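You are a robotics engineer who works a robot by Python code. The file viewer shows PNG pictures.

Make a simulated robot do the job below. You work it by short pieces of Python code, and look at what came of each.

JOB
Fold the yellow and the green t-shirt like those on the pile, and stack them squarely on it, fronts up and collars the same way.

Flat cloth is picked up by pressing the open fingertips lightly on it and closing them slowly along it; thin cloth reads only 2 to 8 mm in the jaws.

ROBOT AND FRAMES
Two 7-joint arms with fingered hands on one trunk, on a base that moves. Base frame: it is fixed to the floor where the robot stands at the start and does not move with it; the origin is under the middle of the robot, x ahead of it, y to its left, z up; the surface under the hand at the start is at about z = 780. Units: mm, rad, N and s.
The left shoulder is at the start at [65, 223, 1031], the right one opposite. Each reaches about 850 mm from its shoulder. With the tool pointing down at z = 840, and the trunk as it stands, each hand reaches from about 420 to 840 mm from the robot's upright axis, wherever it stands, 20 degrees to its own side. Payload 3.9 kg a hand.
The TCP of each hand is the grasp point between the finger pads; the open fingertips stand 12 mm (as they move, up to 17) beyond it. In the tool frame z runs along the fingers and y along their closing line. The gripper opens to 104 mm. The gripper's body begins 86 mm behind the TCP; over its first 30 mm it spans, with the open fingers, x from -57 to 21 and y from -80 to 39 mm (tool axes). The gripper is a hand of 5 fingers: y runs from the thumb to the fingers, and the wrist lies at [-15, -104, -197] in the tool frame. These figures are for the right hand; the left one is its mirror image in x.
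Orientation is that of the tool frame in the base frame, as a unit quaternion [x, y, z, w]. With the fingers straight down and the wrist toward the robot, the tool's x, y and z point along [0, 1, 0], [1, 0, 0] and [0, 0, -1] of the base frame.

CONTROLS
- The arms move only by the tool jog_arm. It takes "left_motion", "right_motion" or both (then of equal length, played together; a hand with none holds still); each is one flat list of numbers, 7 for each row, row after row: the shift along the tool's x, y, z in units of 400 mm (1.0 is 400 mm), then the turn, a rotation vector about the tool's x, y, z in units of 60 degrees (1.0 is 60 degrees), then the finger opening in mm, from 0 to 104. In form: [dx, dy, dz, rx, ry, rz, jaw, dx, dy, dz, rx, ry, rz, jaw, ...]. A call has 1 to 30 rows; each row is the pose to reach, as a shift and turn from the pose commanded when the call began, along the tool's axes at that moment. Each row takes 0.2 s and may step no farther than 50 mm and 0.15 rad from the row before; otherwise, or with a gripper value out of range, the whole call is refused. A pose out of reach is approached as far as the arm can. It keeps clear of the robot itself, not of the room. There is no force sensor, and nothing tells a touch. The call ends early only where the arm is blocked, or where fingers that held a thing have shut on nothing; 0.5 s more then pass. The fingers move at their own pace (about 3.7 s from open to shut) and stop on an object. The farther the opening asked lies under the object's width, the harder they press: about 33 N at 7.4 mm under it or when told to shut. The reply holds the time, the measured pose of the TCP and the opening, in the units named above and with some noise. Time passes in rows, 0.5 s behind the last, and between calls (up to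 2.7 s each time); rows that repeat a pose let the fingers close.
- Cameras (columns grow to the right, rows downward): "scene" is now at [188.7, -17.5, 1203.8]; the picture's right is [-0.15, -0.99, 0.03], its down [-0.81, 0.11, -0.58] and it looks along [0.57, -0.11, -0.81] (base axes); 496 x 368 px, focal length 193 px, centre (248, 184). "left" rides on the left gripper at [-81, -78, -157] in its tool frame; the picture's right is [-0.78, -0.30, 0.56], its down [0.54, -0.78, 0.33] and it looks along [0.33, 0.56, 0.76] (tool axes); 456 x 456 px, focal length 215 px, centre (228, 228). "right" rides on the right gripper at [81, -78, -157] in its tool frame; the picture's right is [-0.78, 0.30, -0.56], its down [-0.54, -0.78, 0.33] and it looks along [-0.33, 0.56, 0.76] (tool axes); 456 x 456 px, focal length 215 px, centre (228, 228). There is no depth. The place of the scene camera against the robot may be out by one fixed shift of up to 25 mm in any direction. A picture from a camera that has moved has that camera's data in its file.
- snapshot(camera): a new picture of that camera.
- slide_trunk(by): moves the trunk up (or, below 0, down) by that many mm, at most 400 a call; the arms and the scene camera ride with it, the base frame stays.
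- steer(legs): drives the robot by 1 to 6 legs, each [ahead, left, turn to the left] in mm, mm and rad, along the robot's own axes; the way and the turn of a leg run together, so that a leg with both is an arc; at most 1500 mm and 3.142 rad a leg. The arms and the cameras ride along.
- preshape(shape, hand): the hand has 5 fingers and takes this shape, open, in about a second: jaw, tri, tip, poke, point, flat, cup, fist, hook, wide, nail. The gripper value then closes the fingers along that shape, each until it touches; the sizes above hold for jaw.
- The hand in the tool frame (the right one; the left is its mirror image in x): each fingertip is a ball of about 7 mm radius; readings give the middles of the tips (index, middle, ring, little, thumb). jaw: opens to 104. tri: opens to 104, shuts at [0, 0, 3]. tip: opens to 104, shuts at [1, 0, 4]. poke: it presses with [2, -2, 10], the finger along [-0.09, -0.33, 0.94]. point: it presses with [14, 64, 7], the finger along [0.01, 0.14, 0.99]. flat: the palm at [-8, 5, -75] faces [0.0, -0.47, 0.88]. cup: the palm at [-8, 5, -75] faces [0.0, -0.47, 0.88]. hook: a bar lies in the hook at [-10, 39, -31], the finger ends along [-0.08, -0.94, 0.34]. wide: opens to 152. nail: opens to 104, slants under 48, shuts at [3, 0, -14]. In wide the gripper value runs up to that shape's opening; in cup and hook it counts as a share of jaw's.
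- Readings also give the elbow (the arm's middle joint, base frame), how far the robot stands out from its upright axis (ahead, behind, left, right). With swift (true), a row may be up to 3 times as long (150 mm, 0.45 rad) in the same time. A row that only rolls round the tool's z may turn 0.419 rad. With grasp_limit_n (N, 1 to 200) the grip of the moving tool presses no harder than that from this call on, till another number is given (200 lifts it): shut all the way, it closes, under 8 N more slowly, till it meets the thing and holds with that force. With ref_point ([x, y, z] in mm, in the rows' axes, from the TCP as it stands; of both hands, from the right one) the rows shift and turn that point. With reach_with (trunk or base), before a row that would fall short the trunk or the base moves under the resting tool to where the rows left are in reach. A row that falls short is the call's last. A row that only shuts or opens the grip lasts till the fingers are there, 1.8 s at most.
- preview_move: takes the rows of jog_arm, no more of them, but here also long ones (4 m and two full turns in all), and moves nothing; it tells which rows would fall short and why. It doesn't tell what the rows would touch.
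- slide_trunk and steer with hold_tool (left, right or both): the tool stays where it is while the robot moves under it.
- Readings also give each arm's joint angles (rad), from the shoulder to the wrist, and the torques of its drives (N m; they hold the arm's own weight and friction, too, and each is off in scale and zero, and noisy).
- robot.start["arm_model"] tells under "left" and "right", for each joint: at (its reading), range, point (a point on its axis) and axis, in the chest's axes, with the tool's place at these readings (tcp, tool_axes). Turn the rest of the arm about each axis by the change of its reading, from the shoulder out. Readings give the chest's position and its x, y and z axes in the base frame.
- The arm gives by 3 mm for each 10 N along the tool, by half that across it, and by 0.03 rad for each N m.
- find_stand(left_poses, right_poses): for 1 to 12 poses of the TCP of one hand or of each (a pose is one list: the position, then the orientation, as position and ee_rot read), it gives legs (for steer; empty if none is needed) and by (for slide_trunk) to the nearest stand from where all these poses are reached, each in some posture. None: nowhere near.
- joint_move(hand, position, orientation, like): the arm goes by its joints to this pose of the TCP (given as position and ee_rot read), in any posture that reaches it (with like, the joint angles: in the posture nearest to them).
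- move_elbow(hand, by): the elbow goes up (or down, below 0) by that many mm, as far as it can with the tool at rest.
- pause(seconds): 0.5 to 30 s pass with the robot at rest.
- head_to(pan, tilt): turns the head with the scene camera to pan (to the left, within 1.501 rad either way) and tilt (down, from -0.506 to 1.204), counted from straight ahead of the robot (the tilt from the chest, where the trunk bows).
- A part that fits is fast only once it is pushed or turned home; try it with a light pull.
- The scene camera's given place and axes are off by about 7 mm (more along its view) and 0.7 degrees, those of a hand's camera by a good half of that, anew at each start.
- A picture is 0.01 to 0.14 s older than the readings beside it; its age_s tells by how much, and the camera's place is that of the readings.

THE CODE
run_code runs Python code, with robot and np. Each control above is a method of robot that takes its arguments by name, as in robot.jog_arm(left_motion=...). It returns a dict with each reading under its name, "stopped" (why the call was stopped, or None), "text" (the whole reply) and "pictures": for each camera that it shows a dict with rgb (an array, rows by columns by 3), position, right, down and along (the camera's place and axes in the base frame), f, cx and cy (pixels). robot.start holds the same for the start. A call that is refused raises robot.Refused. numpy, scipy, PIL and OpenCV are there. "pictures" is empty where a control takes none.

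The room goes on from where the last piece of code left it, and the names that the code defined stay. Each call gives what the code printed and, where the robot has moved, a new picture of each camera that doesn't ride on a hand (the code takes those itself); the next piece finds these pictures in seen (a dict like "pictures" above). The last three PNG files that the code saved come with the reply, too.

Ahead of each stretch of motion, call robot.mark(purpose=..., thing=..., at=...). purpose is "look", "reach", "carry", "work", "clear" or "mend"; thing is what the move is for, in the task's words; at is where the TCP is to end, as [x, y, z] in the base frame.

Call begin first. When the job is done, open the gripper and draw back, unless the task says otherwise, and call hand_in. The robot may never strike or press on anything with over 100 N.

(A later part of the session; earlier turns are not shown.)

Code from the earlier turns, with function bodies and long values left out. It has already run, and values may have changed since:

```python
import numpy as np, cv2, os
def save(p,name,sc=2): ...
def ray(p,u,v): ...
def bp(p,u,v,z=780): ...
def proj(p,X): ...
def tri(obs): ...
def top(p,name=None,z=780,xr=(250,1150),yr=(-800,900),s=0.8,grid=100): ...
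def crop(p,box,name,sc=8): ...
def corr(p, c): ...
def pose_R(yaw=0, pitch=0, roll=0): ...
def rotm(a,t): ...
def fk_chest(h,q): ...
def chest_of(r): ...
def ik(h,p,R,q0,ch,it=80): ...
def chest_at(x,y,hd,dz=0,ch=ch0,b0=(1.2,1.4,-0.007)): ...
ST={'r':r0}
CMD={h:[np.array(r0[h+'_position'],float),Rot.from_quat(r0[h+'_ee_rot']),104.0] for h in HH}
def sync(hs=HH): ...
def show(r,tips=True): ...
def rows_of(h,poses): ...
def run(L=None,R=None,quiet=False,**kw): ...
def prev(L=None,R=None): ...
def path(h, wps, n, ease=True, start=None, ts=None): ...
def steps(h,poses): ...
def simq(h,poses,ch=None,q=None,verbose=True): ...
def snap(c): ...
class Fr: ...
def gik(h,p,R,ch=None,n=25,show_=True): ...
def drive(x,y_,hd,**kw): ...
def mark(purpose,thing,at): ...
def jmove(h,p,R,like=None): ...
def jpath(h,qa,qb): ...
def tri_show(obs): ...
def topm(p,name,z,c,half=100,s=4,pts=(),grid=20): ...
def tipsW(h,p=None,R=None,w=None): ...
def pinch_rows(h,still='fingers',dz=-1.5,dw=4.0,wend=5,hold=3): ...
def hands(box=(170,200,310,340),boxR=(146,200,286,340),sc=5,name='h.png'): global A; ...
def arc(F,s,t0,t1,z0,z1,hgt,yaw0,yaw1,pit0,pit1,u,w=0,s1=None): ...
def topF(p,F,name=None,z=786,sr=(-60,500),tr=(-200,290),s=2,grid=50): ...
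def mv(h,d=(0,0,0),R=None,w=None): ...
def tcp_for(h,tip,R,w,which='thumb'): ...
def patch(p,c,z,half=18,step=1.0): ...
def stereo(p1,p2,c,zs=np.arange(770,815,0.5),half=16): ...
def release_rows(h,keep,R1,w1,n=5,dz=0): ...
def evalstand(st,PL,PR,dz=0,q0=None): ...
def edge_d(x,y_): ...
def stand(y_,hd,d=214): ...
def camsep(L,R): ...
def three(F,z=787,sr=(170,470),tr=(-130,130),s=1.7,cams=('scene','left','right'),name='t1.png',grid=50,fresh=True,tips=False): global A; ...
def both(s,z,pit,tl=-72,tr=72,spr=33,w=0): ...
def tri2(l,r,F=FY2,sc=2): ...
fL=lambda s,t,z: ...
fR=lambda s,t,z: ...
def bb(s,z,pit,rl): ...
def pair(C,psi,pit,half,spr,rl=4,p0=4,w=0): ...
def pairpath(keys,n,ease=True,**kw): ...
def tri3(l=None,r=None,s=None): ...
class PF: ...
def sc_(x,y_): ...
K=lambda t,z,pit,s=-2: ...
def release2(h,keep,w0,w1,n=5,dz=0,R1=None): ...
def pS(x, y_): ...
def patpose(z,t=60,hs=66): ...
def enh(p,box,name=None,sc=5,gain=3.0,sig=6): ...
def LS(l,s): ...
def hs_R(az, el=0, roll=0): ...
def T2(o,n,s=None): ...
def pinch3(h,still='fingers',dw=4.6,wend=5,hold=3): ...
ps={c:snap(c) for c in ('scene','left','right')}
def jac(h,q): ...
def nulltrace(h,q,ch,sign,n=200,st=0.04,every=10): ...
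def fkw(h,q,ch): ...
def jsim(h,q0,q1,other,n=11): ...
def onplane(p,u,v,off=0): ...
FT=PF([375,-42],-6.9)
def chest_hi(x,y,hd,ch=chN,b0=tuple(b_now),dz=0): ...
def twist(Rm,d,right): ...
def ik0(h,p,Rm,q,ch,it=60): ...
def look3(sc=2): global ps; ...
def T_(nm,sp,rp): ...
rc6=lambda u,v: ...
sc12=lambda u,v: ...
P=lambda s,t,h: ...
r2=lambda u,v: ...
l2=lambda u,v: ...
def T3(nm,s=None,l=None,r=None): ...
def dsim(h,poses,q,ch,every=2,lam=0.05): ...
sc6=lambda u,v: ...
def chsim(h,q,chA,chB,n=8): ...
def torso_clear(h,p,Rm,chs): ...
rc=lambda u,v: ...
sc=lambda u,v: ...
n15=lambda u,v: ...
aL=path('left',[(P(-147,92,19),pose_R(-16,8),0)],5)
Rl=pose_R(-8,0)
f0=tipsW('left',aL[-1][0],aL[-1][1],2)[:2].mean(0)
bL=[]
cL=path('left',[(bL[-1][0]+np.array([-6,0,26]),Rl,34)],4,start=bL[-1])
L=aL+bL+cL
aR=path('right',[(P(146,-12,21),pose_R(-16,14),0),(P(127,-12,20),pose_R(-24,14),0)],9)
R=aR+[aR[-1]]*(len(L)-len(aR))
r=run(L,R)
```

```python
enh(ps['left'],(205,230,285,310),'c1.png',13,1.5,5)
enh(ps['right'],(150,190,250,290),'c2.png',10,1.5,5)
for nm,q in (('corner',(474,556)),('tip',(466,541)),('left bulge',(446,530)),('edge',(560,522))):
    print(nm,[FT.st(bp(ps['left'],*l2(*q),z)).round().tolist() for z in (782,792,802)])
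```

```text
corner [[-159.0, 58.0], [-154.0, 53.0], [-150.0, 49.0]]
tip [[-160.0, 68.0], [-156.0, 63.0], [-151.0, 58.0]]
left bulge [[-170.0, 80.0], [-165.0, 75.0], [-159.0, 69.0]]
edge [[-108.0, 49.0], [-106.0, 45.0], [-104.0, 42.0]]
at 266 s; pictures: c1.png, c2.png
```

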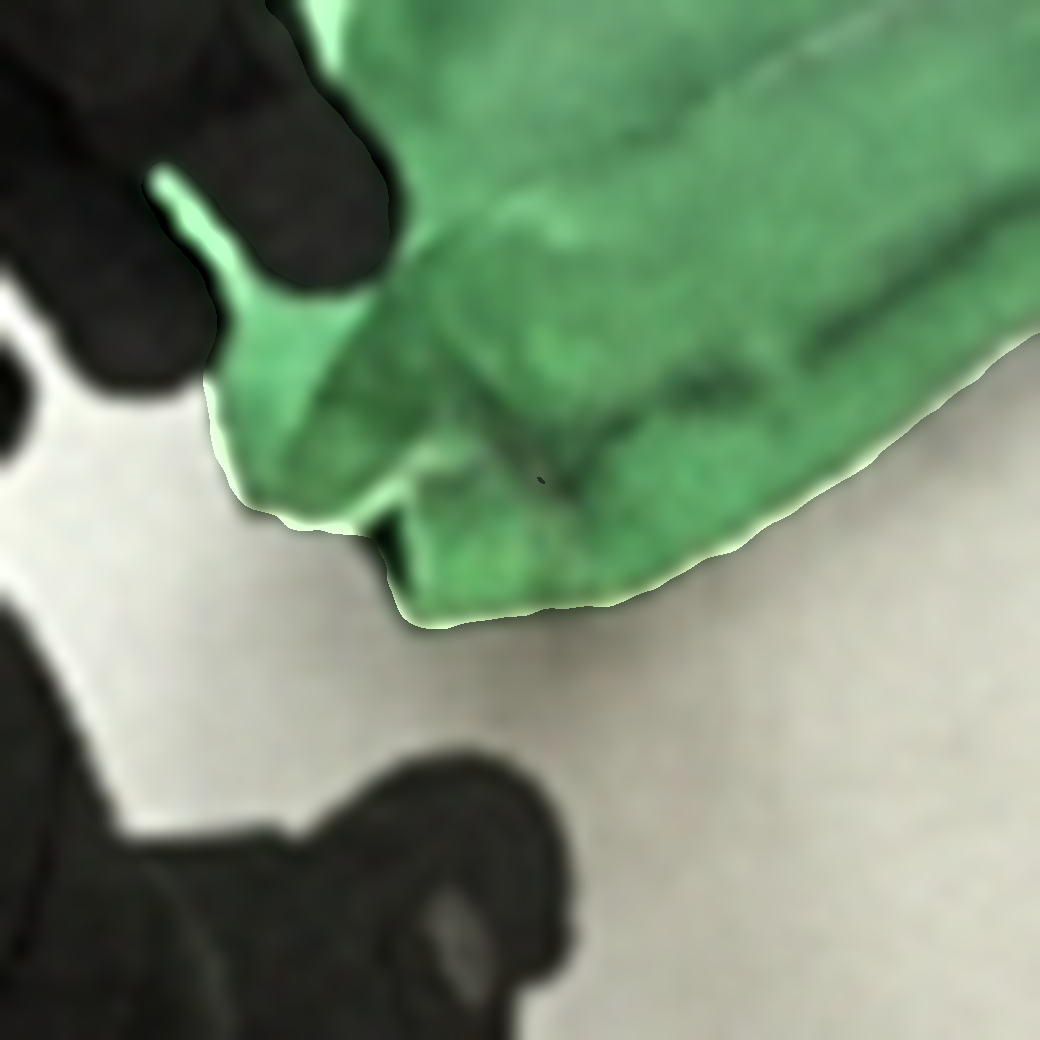

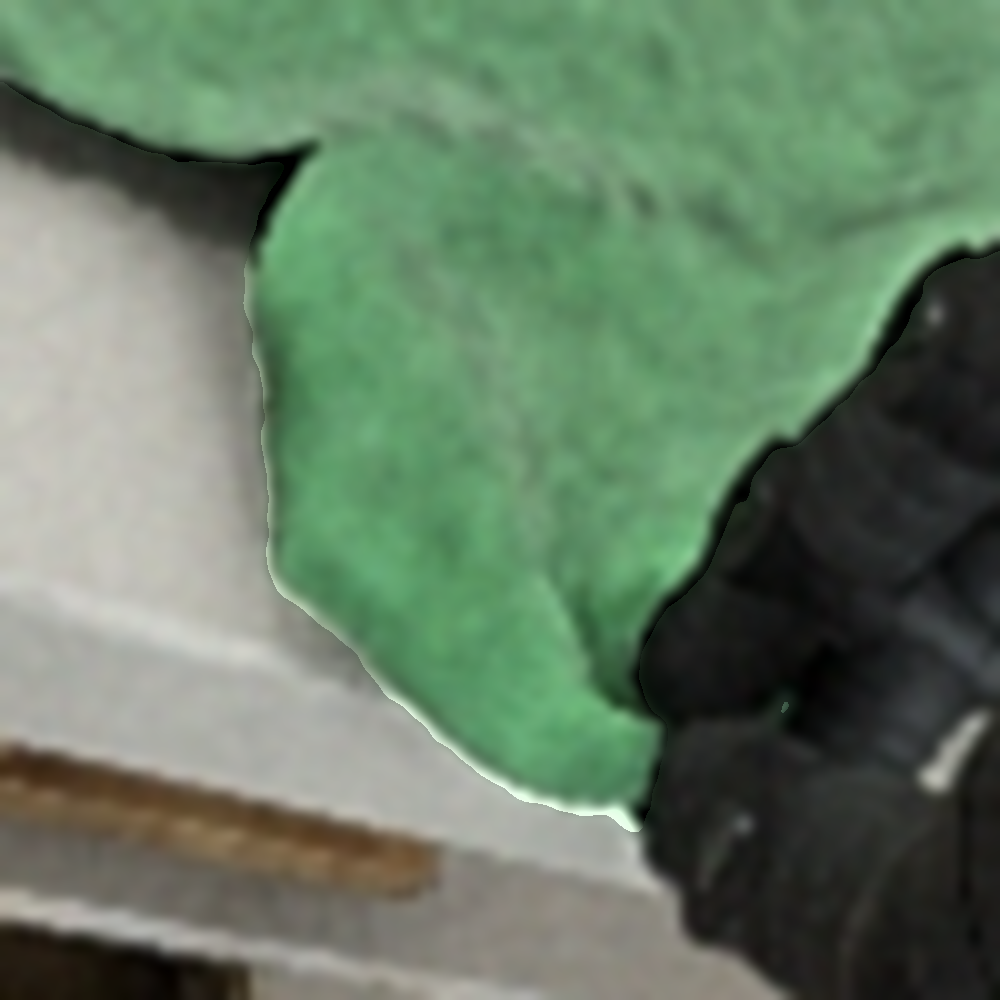

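```python
Rl=pose_R(-8,0)
a=path('left',[(P(-135,56,12.9),Rl,30)],5)
mark('reach','near hem corner of the green t-shirt',a[-1][0])
keepC=[CMD['left'][0].copy(),CMD['left'][1],CMD['left'][2]]
CMD['left']=[a[-1][0].copy(),a[-1][1],30]
b=pinch_rows('left','fingers',dz=-1.5,wend=4)
CMD['left']=keepC
for p_,Rm,w in b: print(FT.st(p_).round(),round(p_[2]-780,1),round(w,1))
```

```text
[-135.   56.] 11.4 30
[-135.   58.] 11.4 26.2
[-135.   60.] 11.4 22.5
[-135.   62.] 11.4 18.8
[-135.   64.] 11.4 15.0
[-135.   65.] 11.4 11.2
[-135.   67.] 11.4 7.5
[-135.   69.] 11.4 3.8
[-135.   69.] 11.4 0.0
[-135.   69.] 11.4 0.0
[-135.   69.] 11.4 0.0
[-135.   69.] 11.4 0.0
at 266 s; pictures: none, as the robot has not moved
```

```python
L=a+b[:-1]
r=run(L,None,grasp_limit_n=12); look3()
enh(ps['left'],(190,220,300,330),'c1.png',9,1.5,5)
```

```text
left  p=[459.6  83.9 792.1] d=[-0.1  0.4  0.7] dR=[-0.007 -0.001 -0.005] w=3.9
   tips(tool) i,m,t [[-6.4, 6.1, 3.8], [11.2, 5.7, 2.2], [-0.1, -2.2, 0.5]]  low z [781.4 782.8 784.9 796.8 784.6]  q [0.682, 0.628, -1.389, 2.019, 0.138, -1.389, 1.389]  tau [6.98, 2.11, 3.87, 2.8, -0.14, -0.02, -0.14]
right p=[ 347.9 -165.1  801.2] d=[0.1 1.5 1.2] dR=[-0.002 -0.003 -0.001] w=1.3
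   tips(tool) i,m,t [[4.9, 8.5, 4.9], [-10.8, 7.1, 3.4], [-0.8, -4.2, 0.9]]  low z [791.5 792.7 795.  806.9 792.3]  q [-0.229, 0.522, -0.75, 2.264, -0.632, -1.379, 1.208]  tau [2.21, 2.57, 2.06, 5.98, -0.93, 0.23, 0.02]
t 272.2 base [77.8, 38.9, -0.131] chest [47.4, 44.2, 1227.0]
at 272 s; pictures: scene, s.png, h.png, c1.png
```

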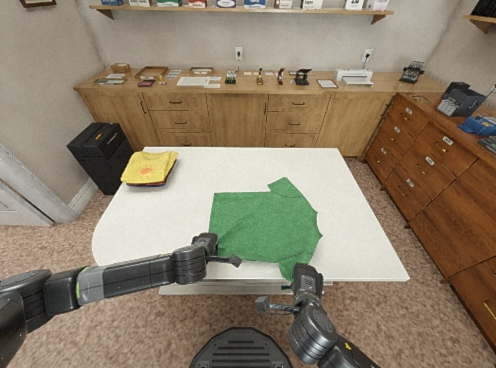

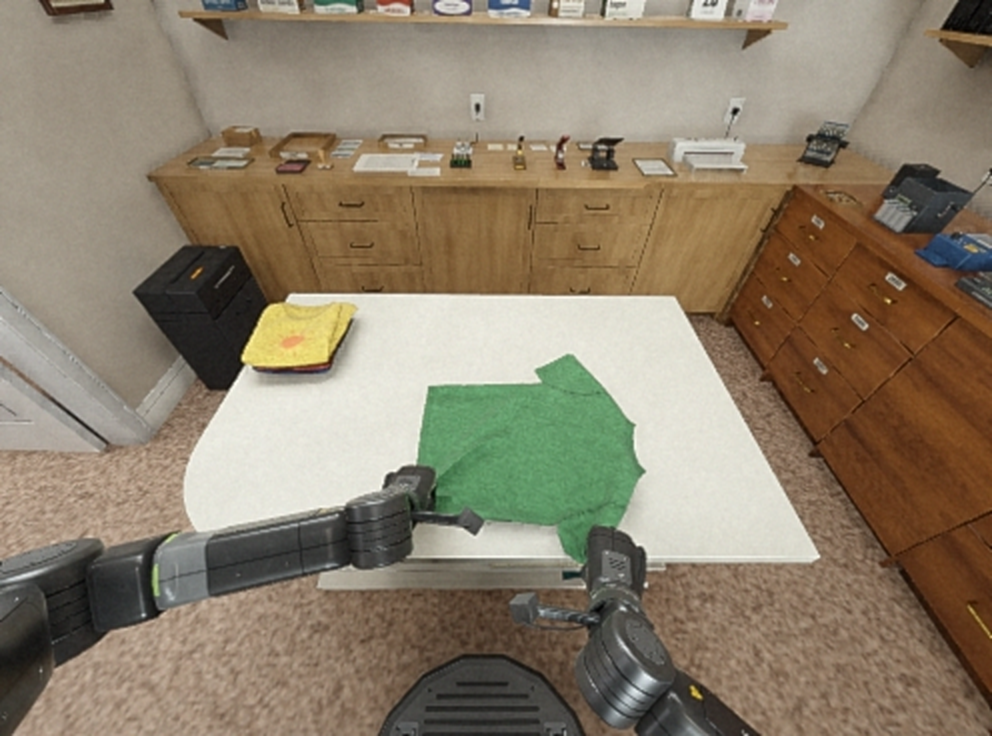

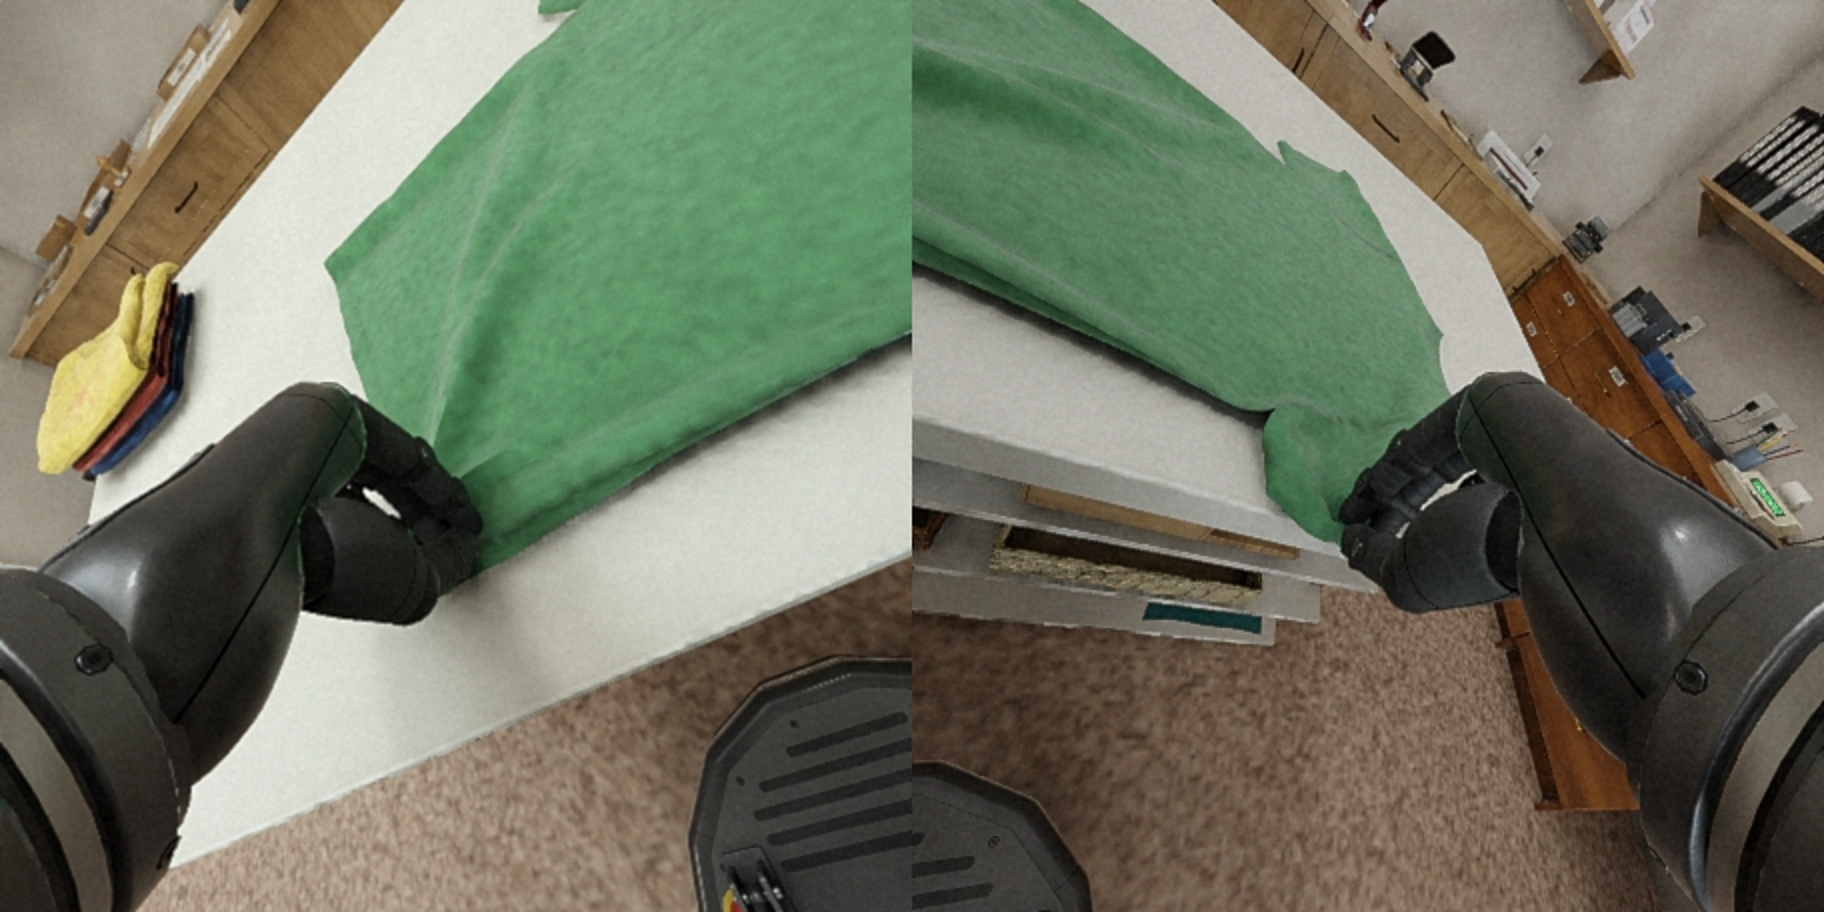

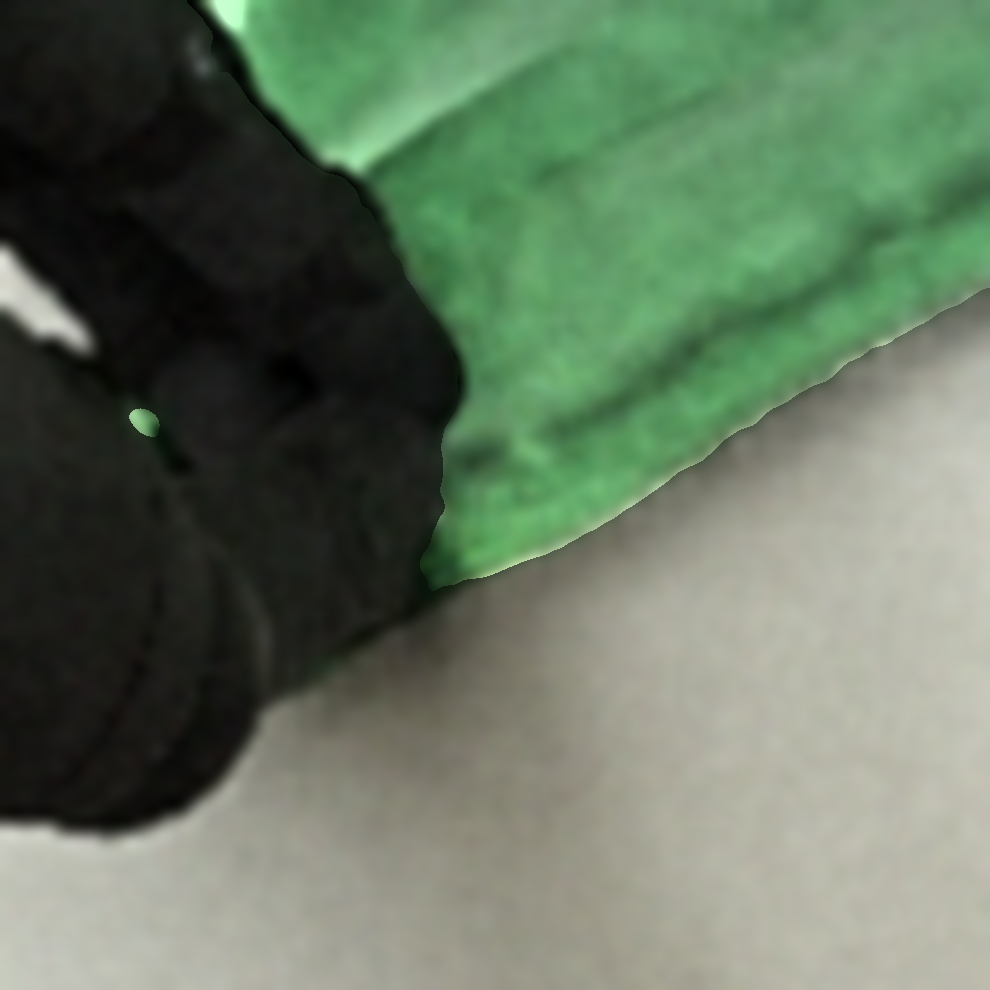

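```python
def sweep(h,inner,Rm,ws,still,zout):
    """inner: plan place of the still digit; zout: height of the sweeping digit's centre"""
    rows=[]
    for w in ws:
        T=tipsW(h,np.zeros(3),Rm,max(w,2)); f=T[:2].mean(0); th=T[2]
        a_,b_=(f,th) if still=='fingers' else (th,f)
        p=np.array([inner[0]-a_[0],inner[1]-a_[1],zout-b_[2]]); rows.append((p,Rm,w))
    return rows
Rl=pose_R(-8,8)
inner=FT.p(-137,80,0)
up=sweep('left',inner,Rl,(10,16,22,28,32),'fingers',794)
up=[(p,pose_R(-8,8*min(1,(i+1)/3)),w) for i,(p,_,w) in enumerate(up)]
dn=sweep('left',inner,Rl,(32,),'fingers',789)+sweep('left',inner,Rl,(32,28,24,20,16,12,8,4,0,0,0),'fingers',786.3)
L=up+dn
for p_,Rm,w in L: print(FT.st(p_).round(),round(p_[2]-780,1),w,[(FT.st(x).round().tolist(),round(float(x[2])-787,1)) for x in tipsW('left',p_,Rm,max(w,2))][::2])
mark('mend','near hem corner of the green t-shirt',L[-1][0])
r=run(L,None,grasp_limit_n=12); look3()
enh(ps['left'],(190,220,300,330),'c1.png',9,1.5,5)
```

```text
[-135.   68.] 18.8 10 [([-128.0, 80.0], 8.3), ([-135.0, 55.0], 8.2)]
[-135.   64.] 19.2 16 [([-128.0, 80.0], 9.6), ([-135.0, 49.0], 7.7)]
[-135.   62.] 19.6 22 [([-128.0, 80.0], 11.2), ([-135.0, 43.0], 7.0)]
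[-135.   59.] 20.0 28 [([-128.0, 80.0], 12.0), ([-135.0, 37.0], 7.0)]
[-135.   57.] 20.3 32 [([-128.0, 80.0], 12.6), ([-135.0, 33.0], 7.0)]
[-135.   57.] 15.3 32 [([-128.0, 80.0], 7.6), ([-135.0, 33.0], 2.0)]
[-135.   57.] 12.6 32 [([-128.0, 80.0], 4.9), ([-135.0, 33.0], -0.7)]
[-135.   59.] 12.3 28 [([-128.0, 80.0], 4.3), ([-135.0, 37.0], -0.7)]
[-135.   61.] 12.1 24 [([-128.0, 80.0], 3.7), ([-135.0, 41.0], -0.7)]
[-135.   63.] 11.8 20 [([-128.0, 80.0], 3.2), ([-135.0, 45.0], -0.7)]
[-135.   64.] 11.5 16 [([-128.0, 80.0], 2.6), ([-135.0, 49.0], -0.7)]
[-135.   66.] 11.2 12 [([-128.0, 80.0], 2.1), ([-135.0, 53.0], -0.7)]
[-135.   68.] 10.9 8 [([-128.0, 80.0], 1.5), ([-135.0, 57.0], -0.7)]
[-135.   70.] 10.7 4 [([-128.0, 80.0], 1.0), ([-135.0, 61.0], -0.7)]
[-135.   72.] 10.5 0 [([-128.0, 80.0], 0.7), ([-135.0, 63.0], -0.7)]
[-135.   72.] 10.5 0 [([-128.0, 80.0], 0.7), ([-135.0, 63.0], -0.7)]
[-135.   72.] 10.5 0 [([-128.0, 80.0], 0.7), ([-135.0, 63.0], -0.7)]
left  p=[461.5  84.6 790.7] d=[-0.6  1.5  0.2] dR=[-0.006  0.002  0.003] w=10.8
   tips(tool) i,m,t [[-5.5, 9.8, 2.7], [11.2, 9.9, 2.1], [-1.5, -4.3, -0.1]]  low z [782.4 782.9 784.6 796.2 783.2]  q [0.621, 0.635, -1.417, 2.037, -0.079, -1.377, 1.457]  tau [6.85, 2.63, 4.34, 3.22, -0.27, 0.11, -0.01]
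right p=[ 347.9 -165.   801.3] d=[0.1 1.6 1.3] dR=[-0.002 -0.003 -0.001] w=1.3
   tips(tool) i,m,t [[4.9, 8.5, 4.9], [-10.8, 7.1, 3.4], [-0.8, -4.2, 0.9]]  low z [791.6 792.8 795.1 807.  792.4]  q [-0.227, 0.522, -0.75, 2.264, -0.632, -1.379, 1.208]  tau [2.2, 2.57, 2.18, 5.99, -0.92, 0.29, 0.03]
t 275.7 base [77.8, 38.9, -0.131] chest [47.4, 44.4, 1227.0]
at 276 s; pictures: scene, s.png, h.png, c1.png
```

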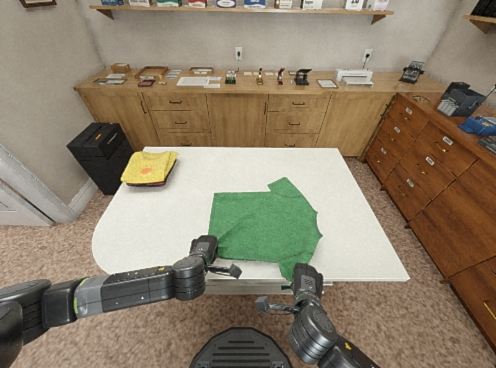

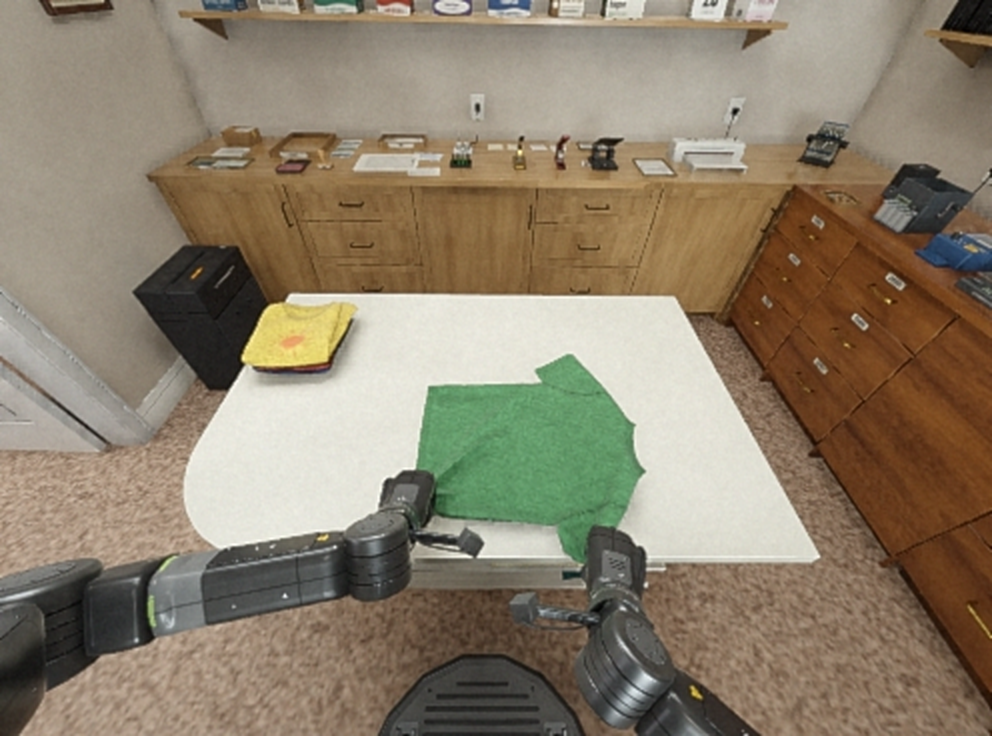

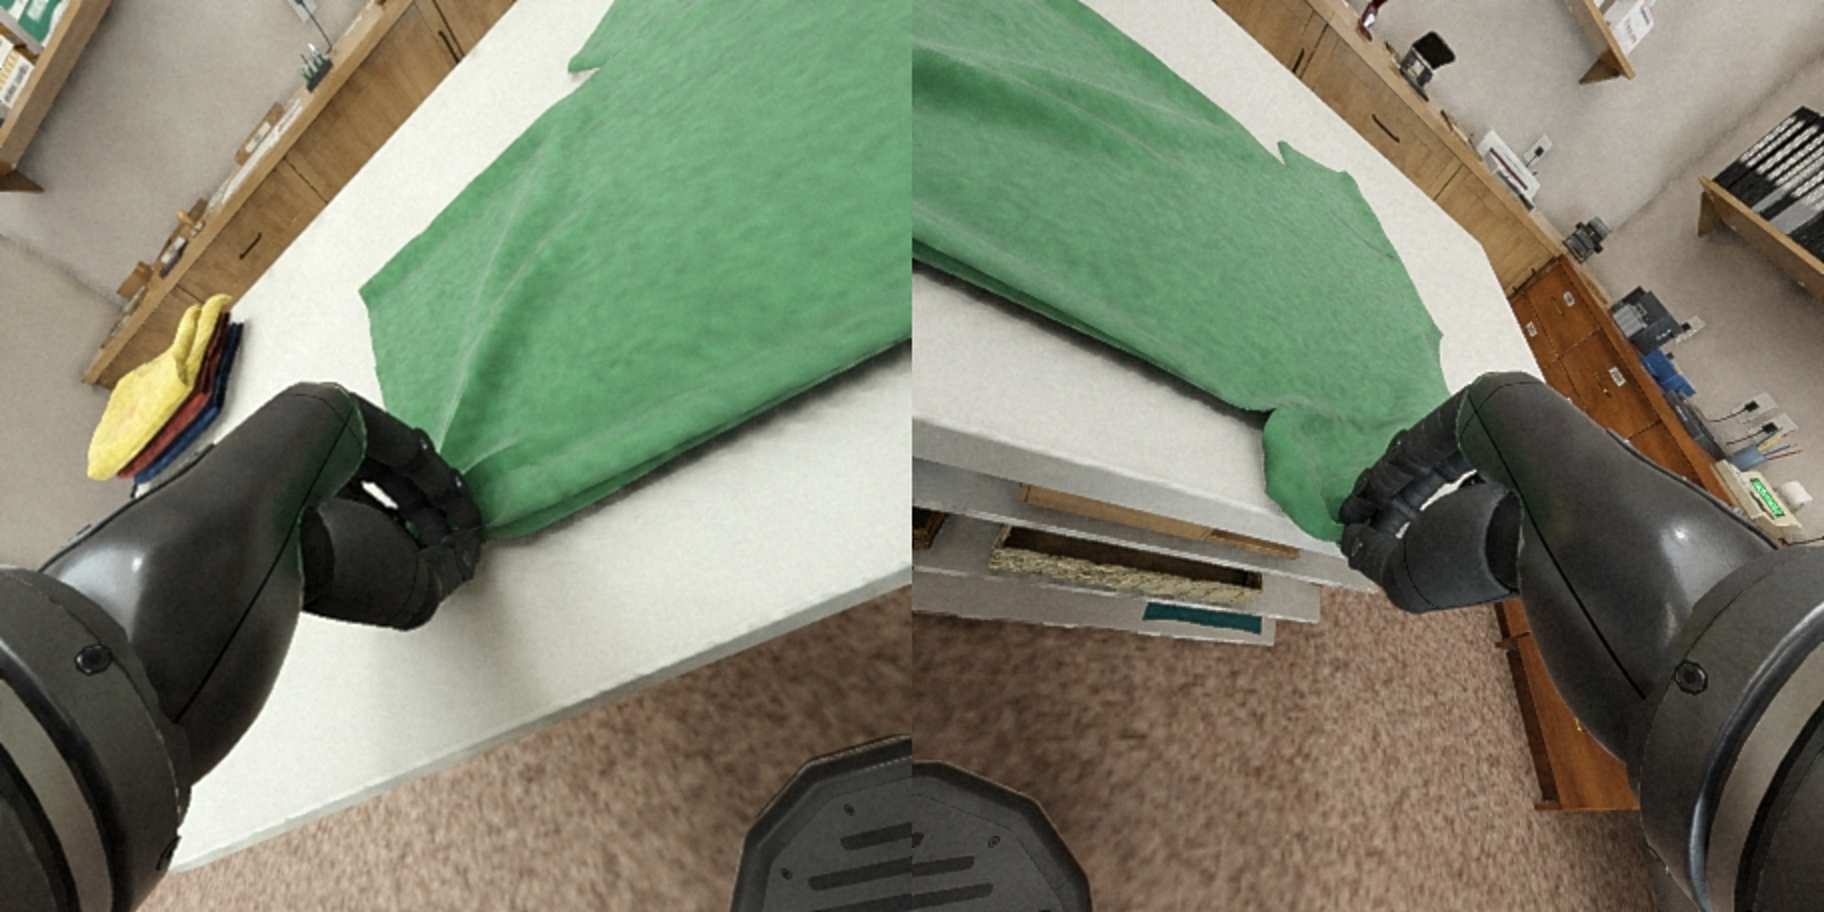

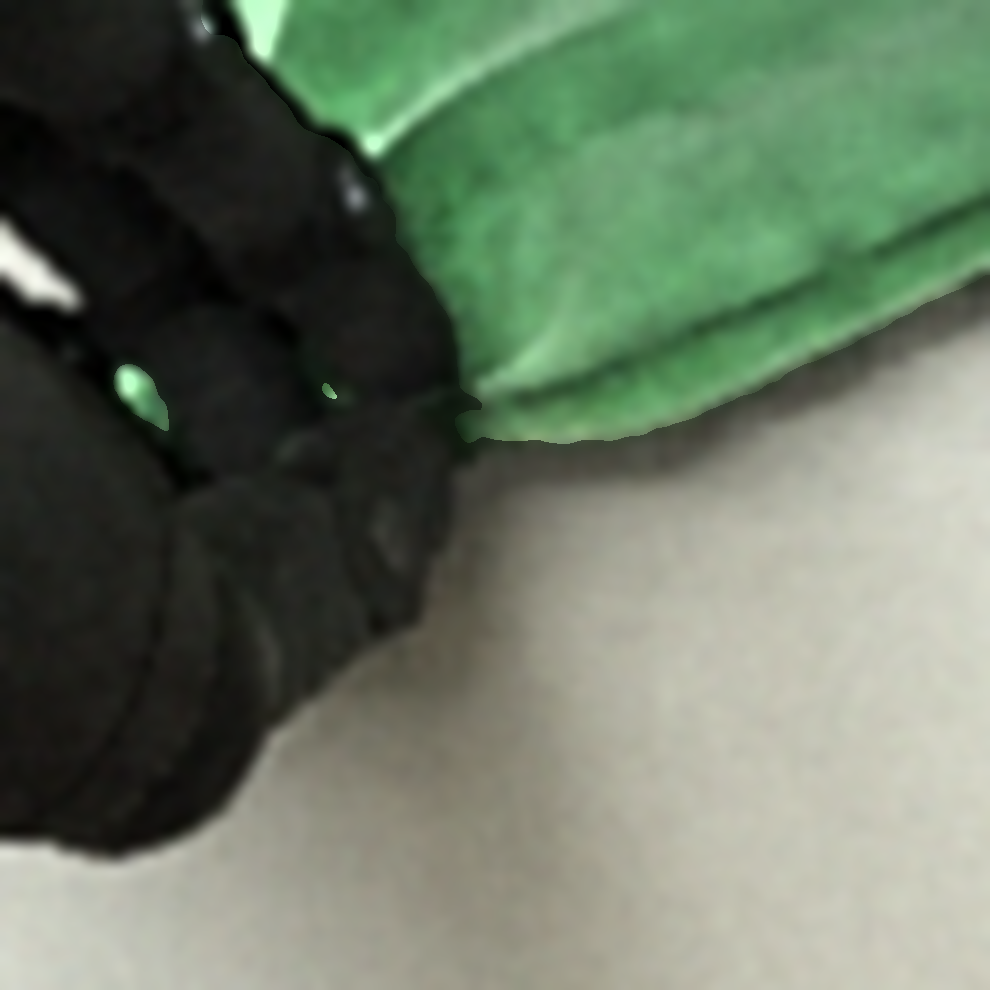

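```python
Rw=[(P(126,14,62),pose_R(-20,8),0),(P(126,62,95),pose_R(-11,-2),0),(P(127,118,100),pose_R(-1,-12),0),(P(128,165,78),pose_R(9,-21),0),(P(129,196,46),pose_R(15,-27),0)]
Lw=[(P(-136,70,17),pose_R(-8,6),0),(P(-137,76,29),pose_R(-8,0),0),(P(-137,93,40),pose_R(-8,-9),0),(P(-137,113,38),pose_R(-8,-19),0),(P(-137,128,28),pose_R(-8,-27),0)]
ts=[0.2,0.42,0.64,0.84,1.0]
L=path('left',Lw,17,ts=ts); R=path('right',Rw,17,ts=ts)
r=ST['r']; dsim('right',R,r['right_joint angles'],chest_of(r),4); dsim('left',L,r['left_joint angles'],chest_of(r),4)
print(steps('left',L),steps('right',R),[camsep(a,b) for a,b in zip(L,R)][::3])
mark('work','near side of the green t-shirt',R[-1][0])
r=run(L,R); look3()
topF(ps['scene'],FT,'t1.png',z=787,sr=(-220,330),tr=(-20,480),s=2)
```

```text
right 3 [-0.08  0.53 -0.67  2.35 -0.33 -1.51  1.02] 0.0 [  27. -333.  938.]
right 7 [ 0.25  0.51 -0.52  2.21  0.22 -1.66  0.72] 0.0 [ 123. -342.  949.]
right 11 [ 0.56  0.44 -0.54  1.78  0.54 -1.68  0.39] 0.0 [ 211. -331.  979.]
right 15 [ 0.73  0.34 -0.62  1.35  0.62 -1.61  0.13] 0.0 [ 262. -306. 1003.]
left 3 [ 0.64  0.63 -1.4   2.04 -0.02 -1.39  1.43] 0.0 [ 301.  416. 1006.]
left 7 [ 0.72  0.62 -1.34  2.02  0.23 -1.43  1.34] 0.0 [ 319.  411. 1020.]
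left 11 [ 0.83  0.56 -1.26  1.84  0.58 -1.45  1.17] 0.0 [ 347.  391. 1036.]
left 15 [ 0.9   0.47 -1.22  1.59  0.8  -1.47  1.01] 0.0 [ 366.  363. 1043.]
(np.float64(7.314069560480151), 0.05959546116039457) (np.float64(19.244219737800286), 0.0829402993438642) [np.float64(97.0), np.float64(99.0), np.float64(117.0), np.float64(126.0), np.float64(125.0), np.float64(119.0)]
left  p=[518.9  79.6 806.9] d=[ 0.4  1.  -1.1] dR=[ 0.001 -0.002 -0.003] w=4.4
   tips(tool) i,m,t [[-6.2, 7.3, 2.9], [10.2, 7.3, 2.8], [-0.2, 1.4, -0.6]]  low z [794.  794.1 797.7 808.2 799.8]  q [0.897, 0.468, -1.22, 1.569, 0.824, -1.47, 0.986]  tau [10.9, 1.72, 5.34, 2.89, 0.06, 0.2, 0.01]
right p=[ 553.9 -193.   825.8] d=[-0.2  0.6 -0.2] dR=[-0.006 -0.001 -0.001] w=1.3
   tips(tool) i,m,t [[4.9, 8.5, 4.9], [-10.7, 6.1, 2.9], [-0.8, -4.2, 0.9]]  low z [810.5 813.5 818.  828.1 819.9]  q [0.731, 0.309, -0.607, 1.311, 0.595, -1.613, 0.084]  tau [15.04, 1.52, 4.43, 5.19, -0.01, 0.07, 0.01]
t 280.2 base [77.8, 38.9, -0.131] chest [50.5, 44.1, 1227.6]
at 280 s; pictures: scene, s.png, h.png, t1.png
```

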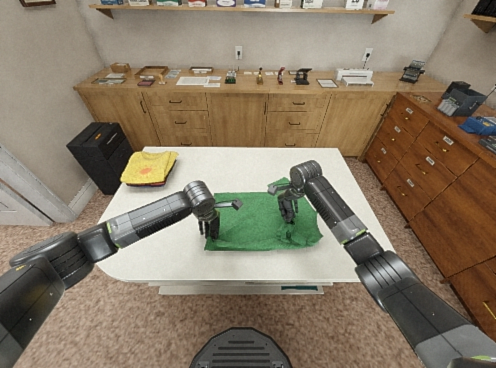

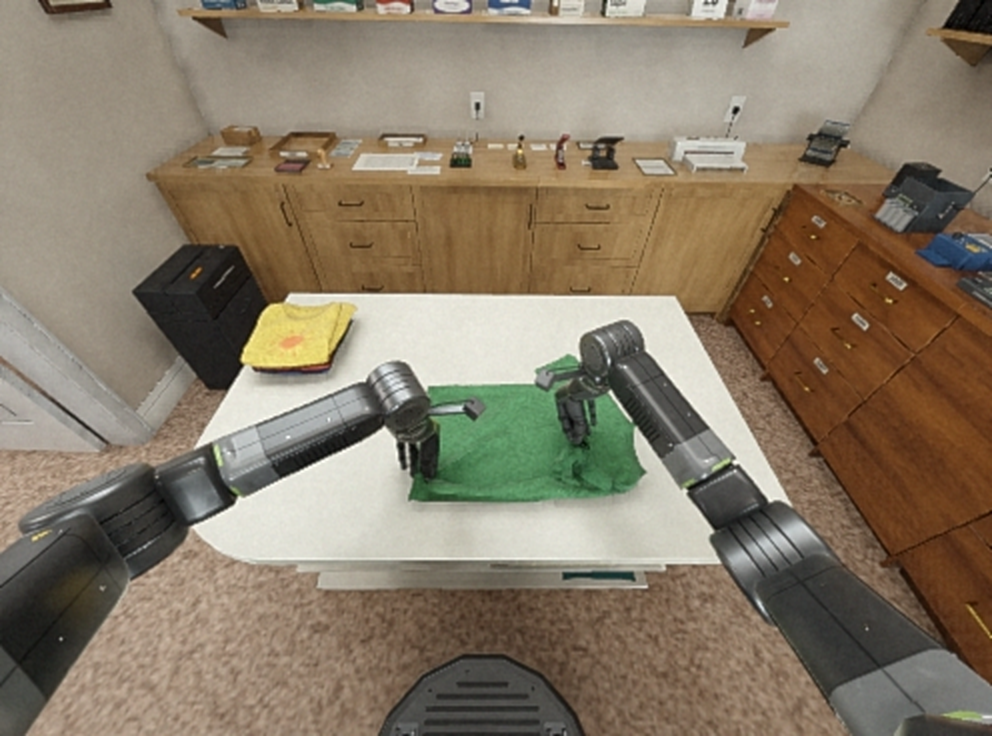

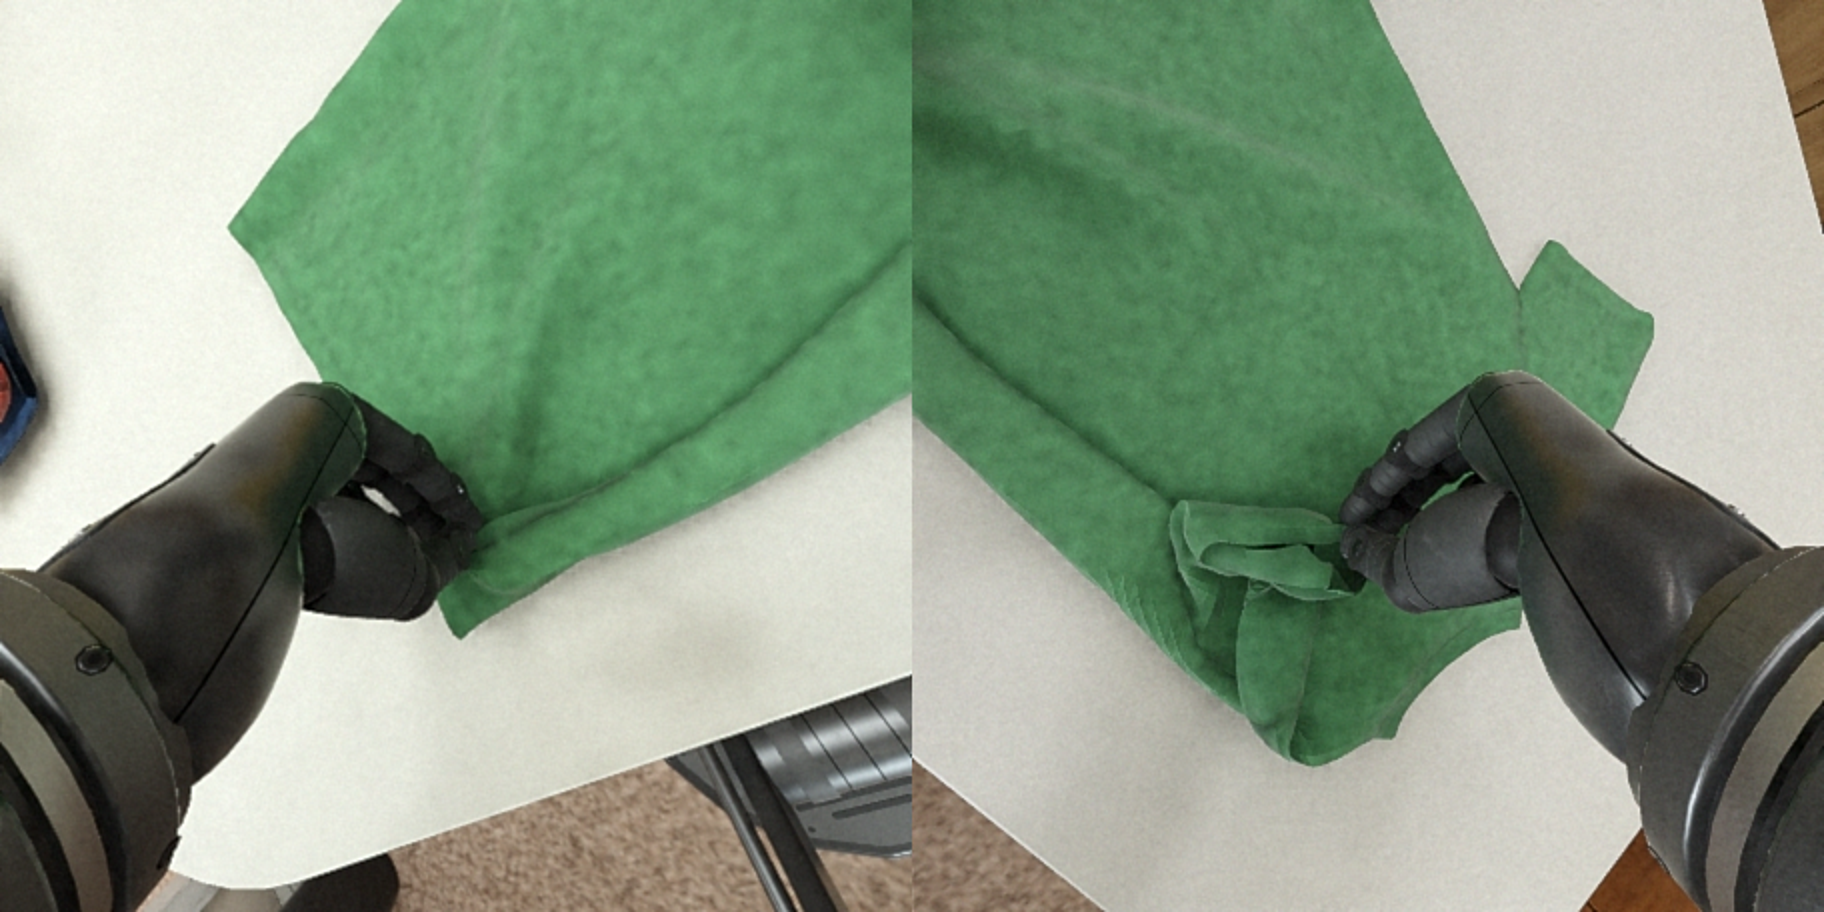

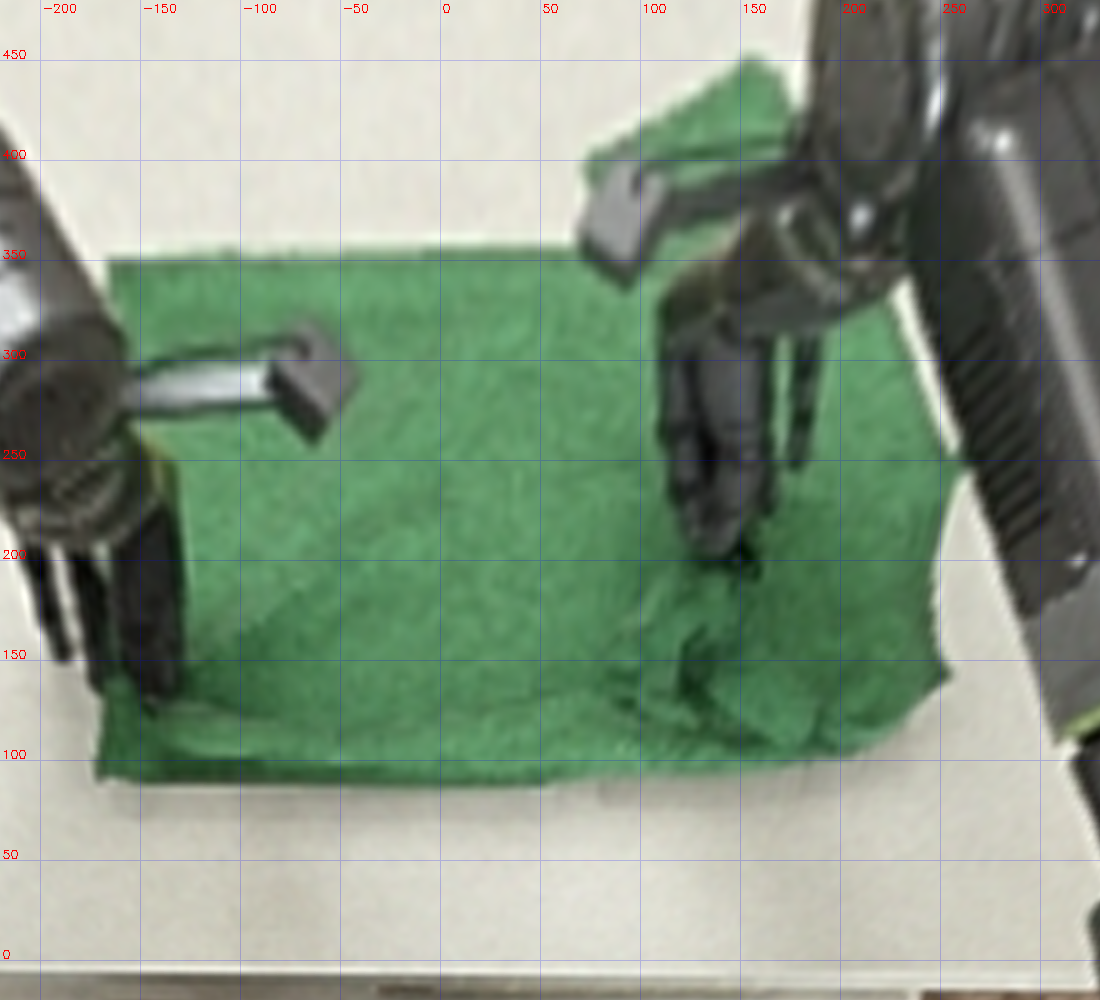

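```python
enh(ps['right'],(90,230,310,400),'c1.png',6,1.5,6)
topF(ps['right'],FT,'t2.png',z=795,sr=(40,290),tr=(70,270),s=4.5,grid=20)
enh(ps['scene'],(270,210,330,255),'c2.png',18,2.0,3)
```

```text
at 280 s; pictures: c1.png, t2.png, c2.png
```

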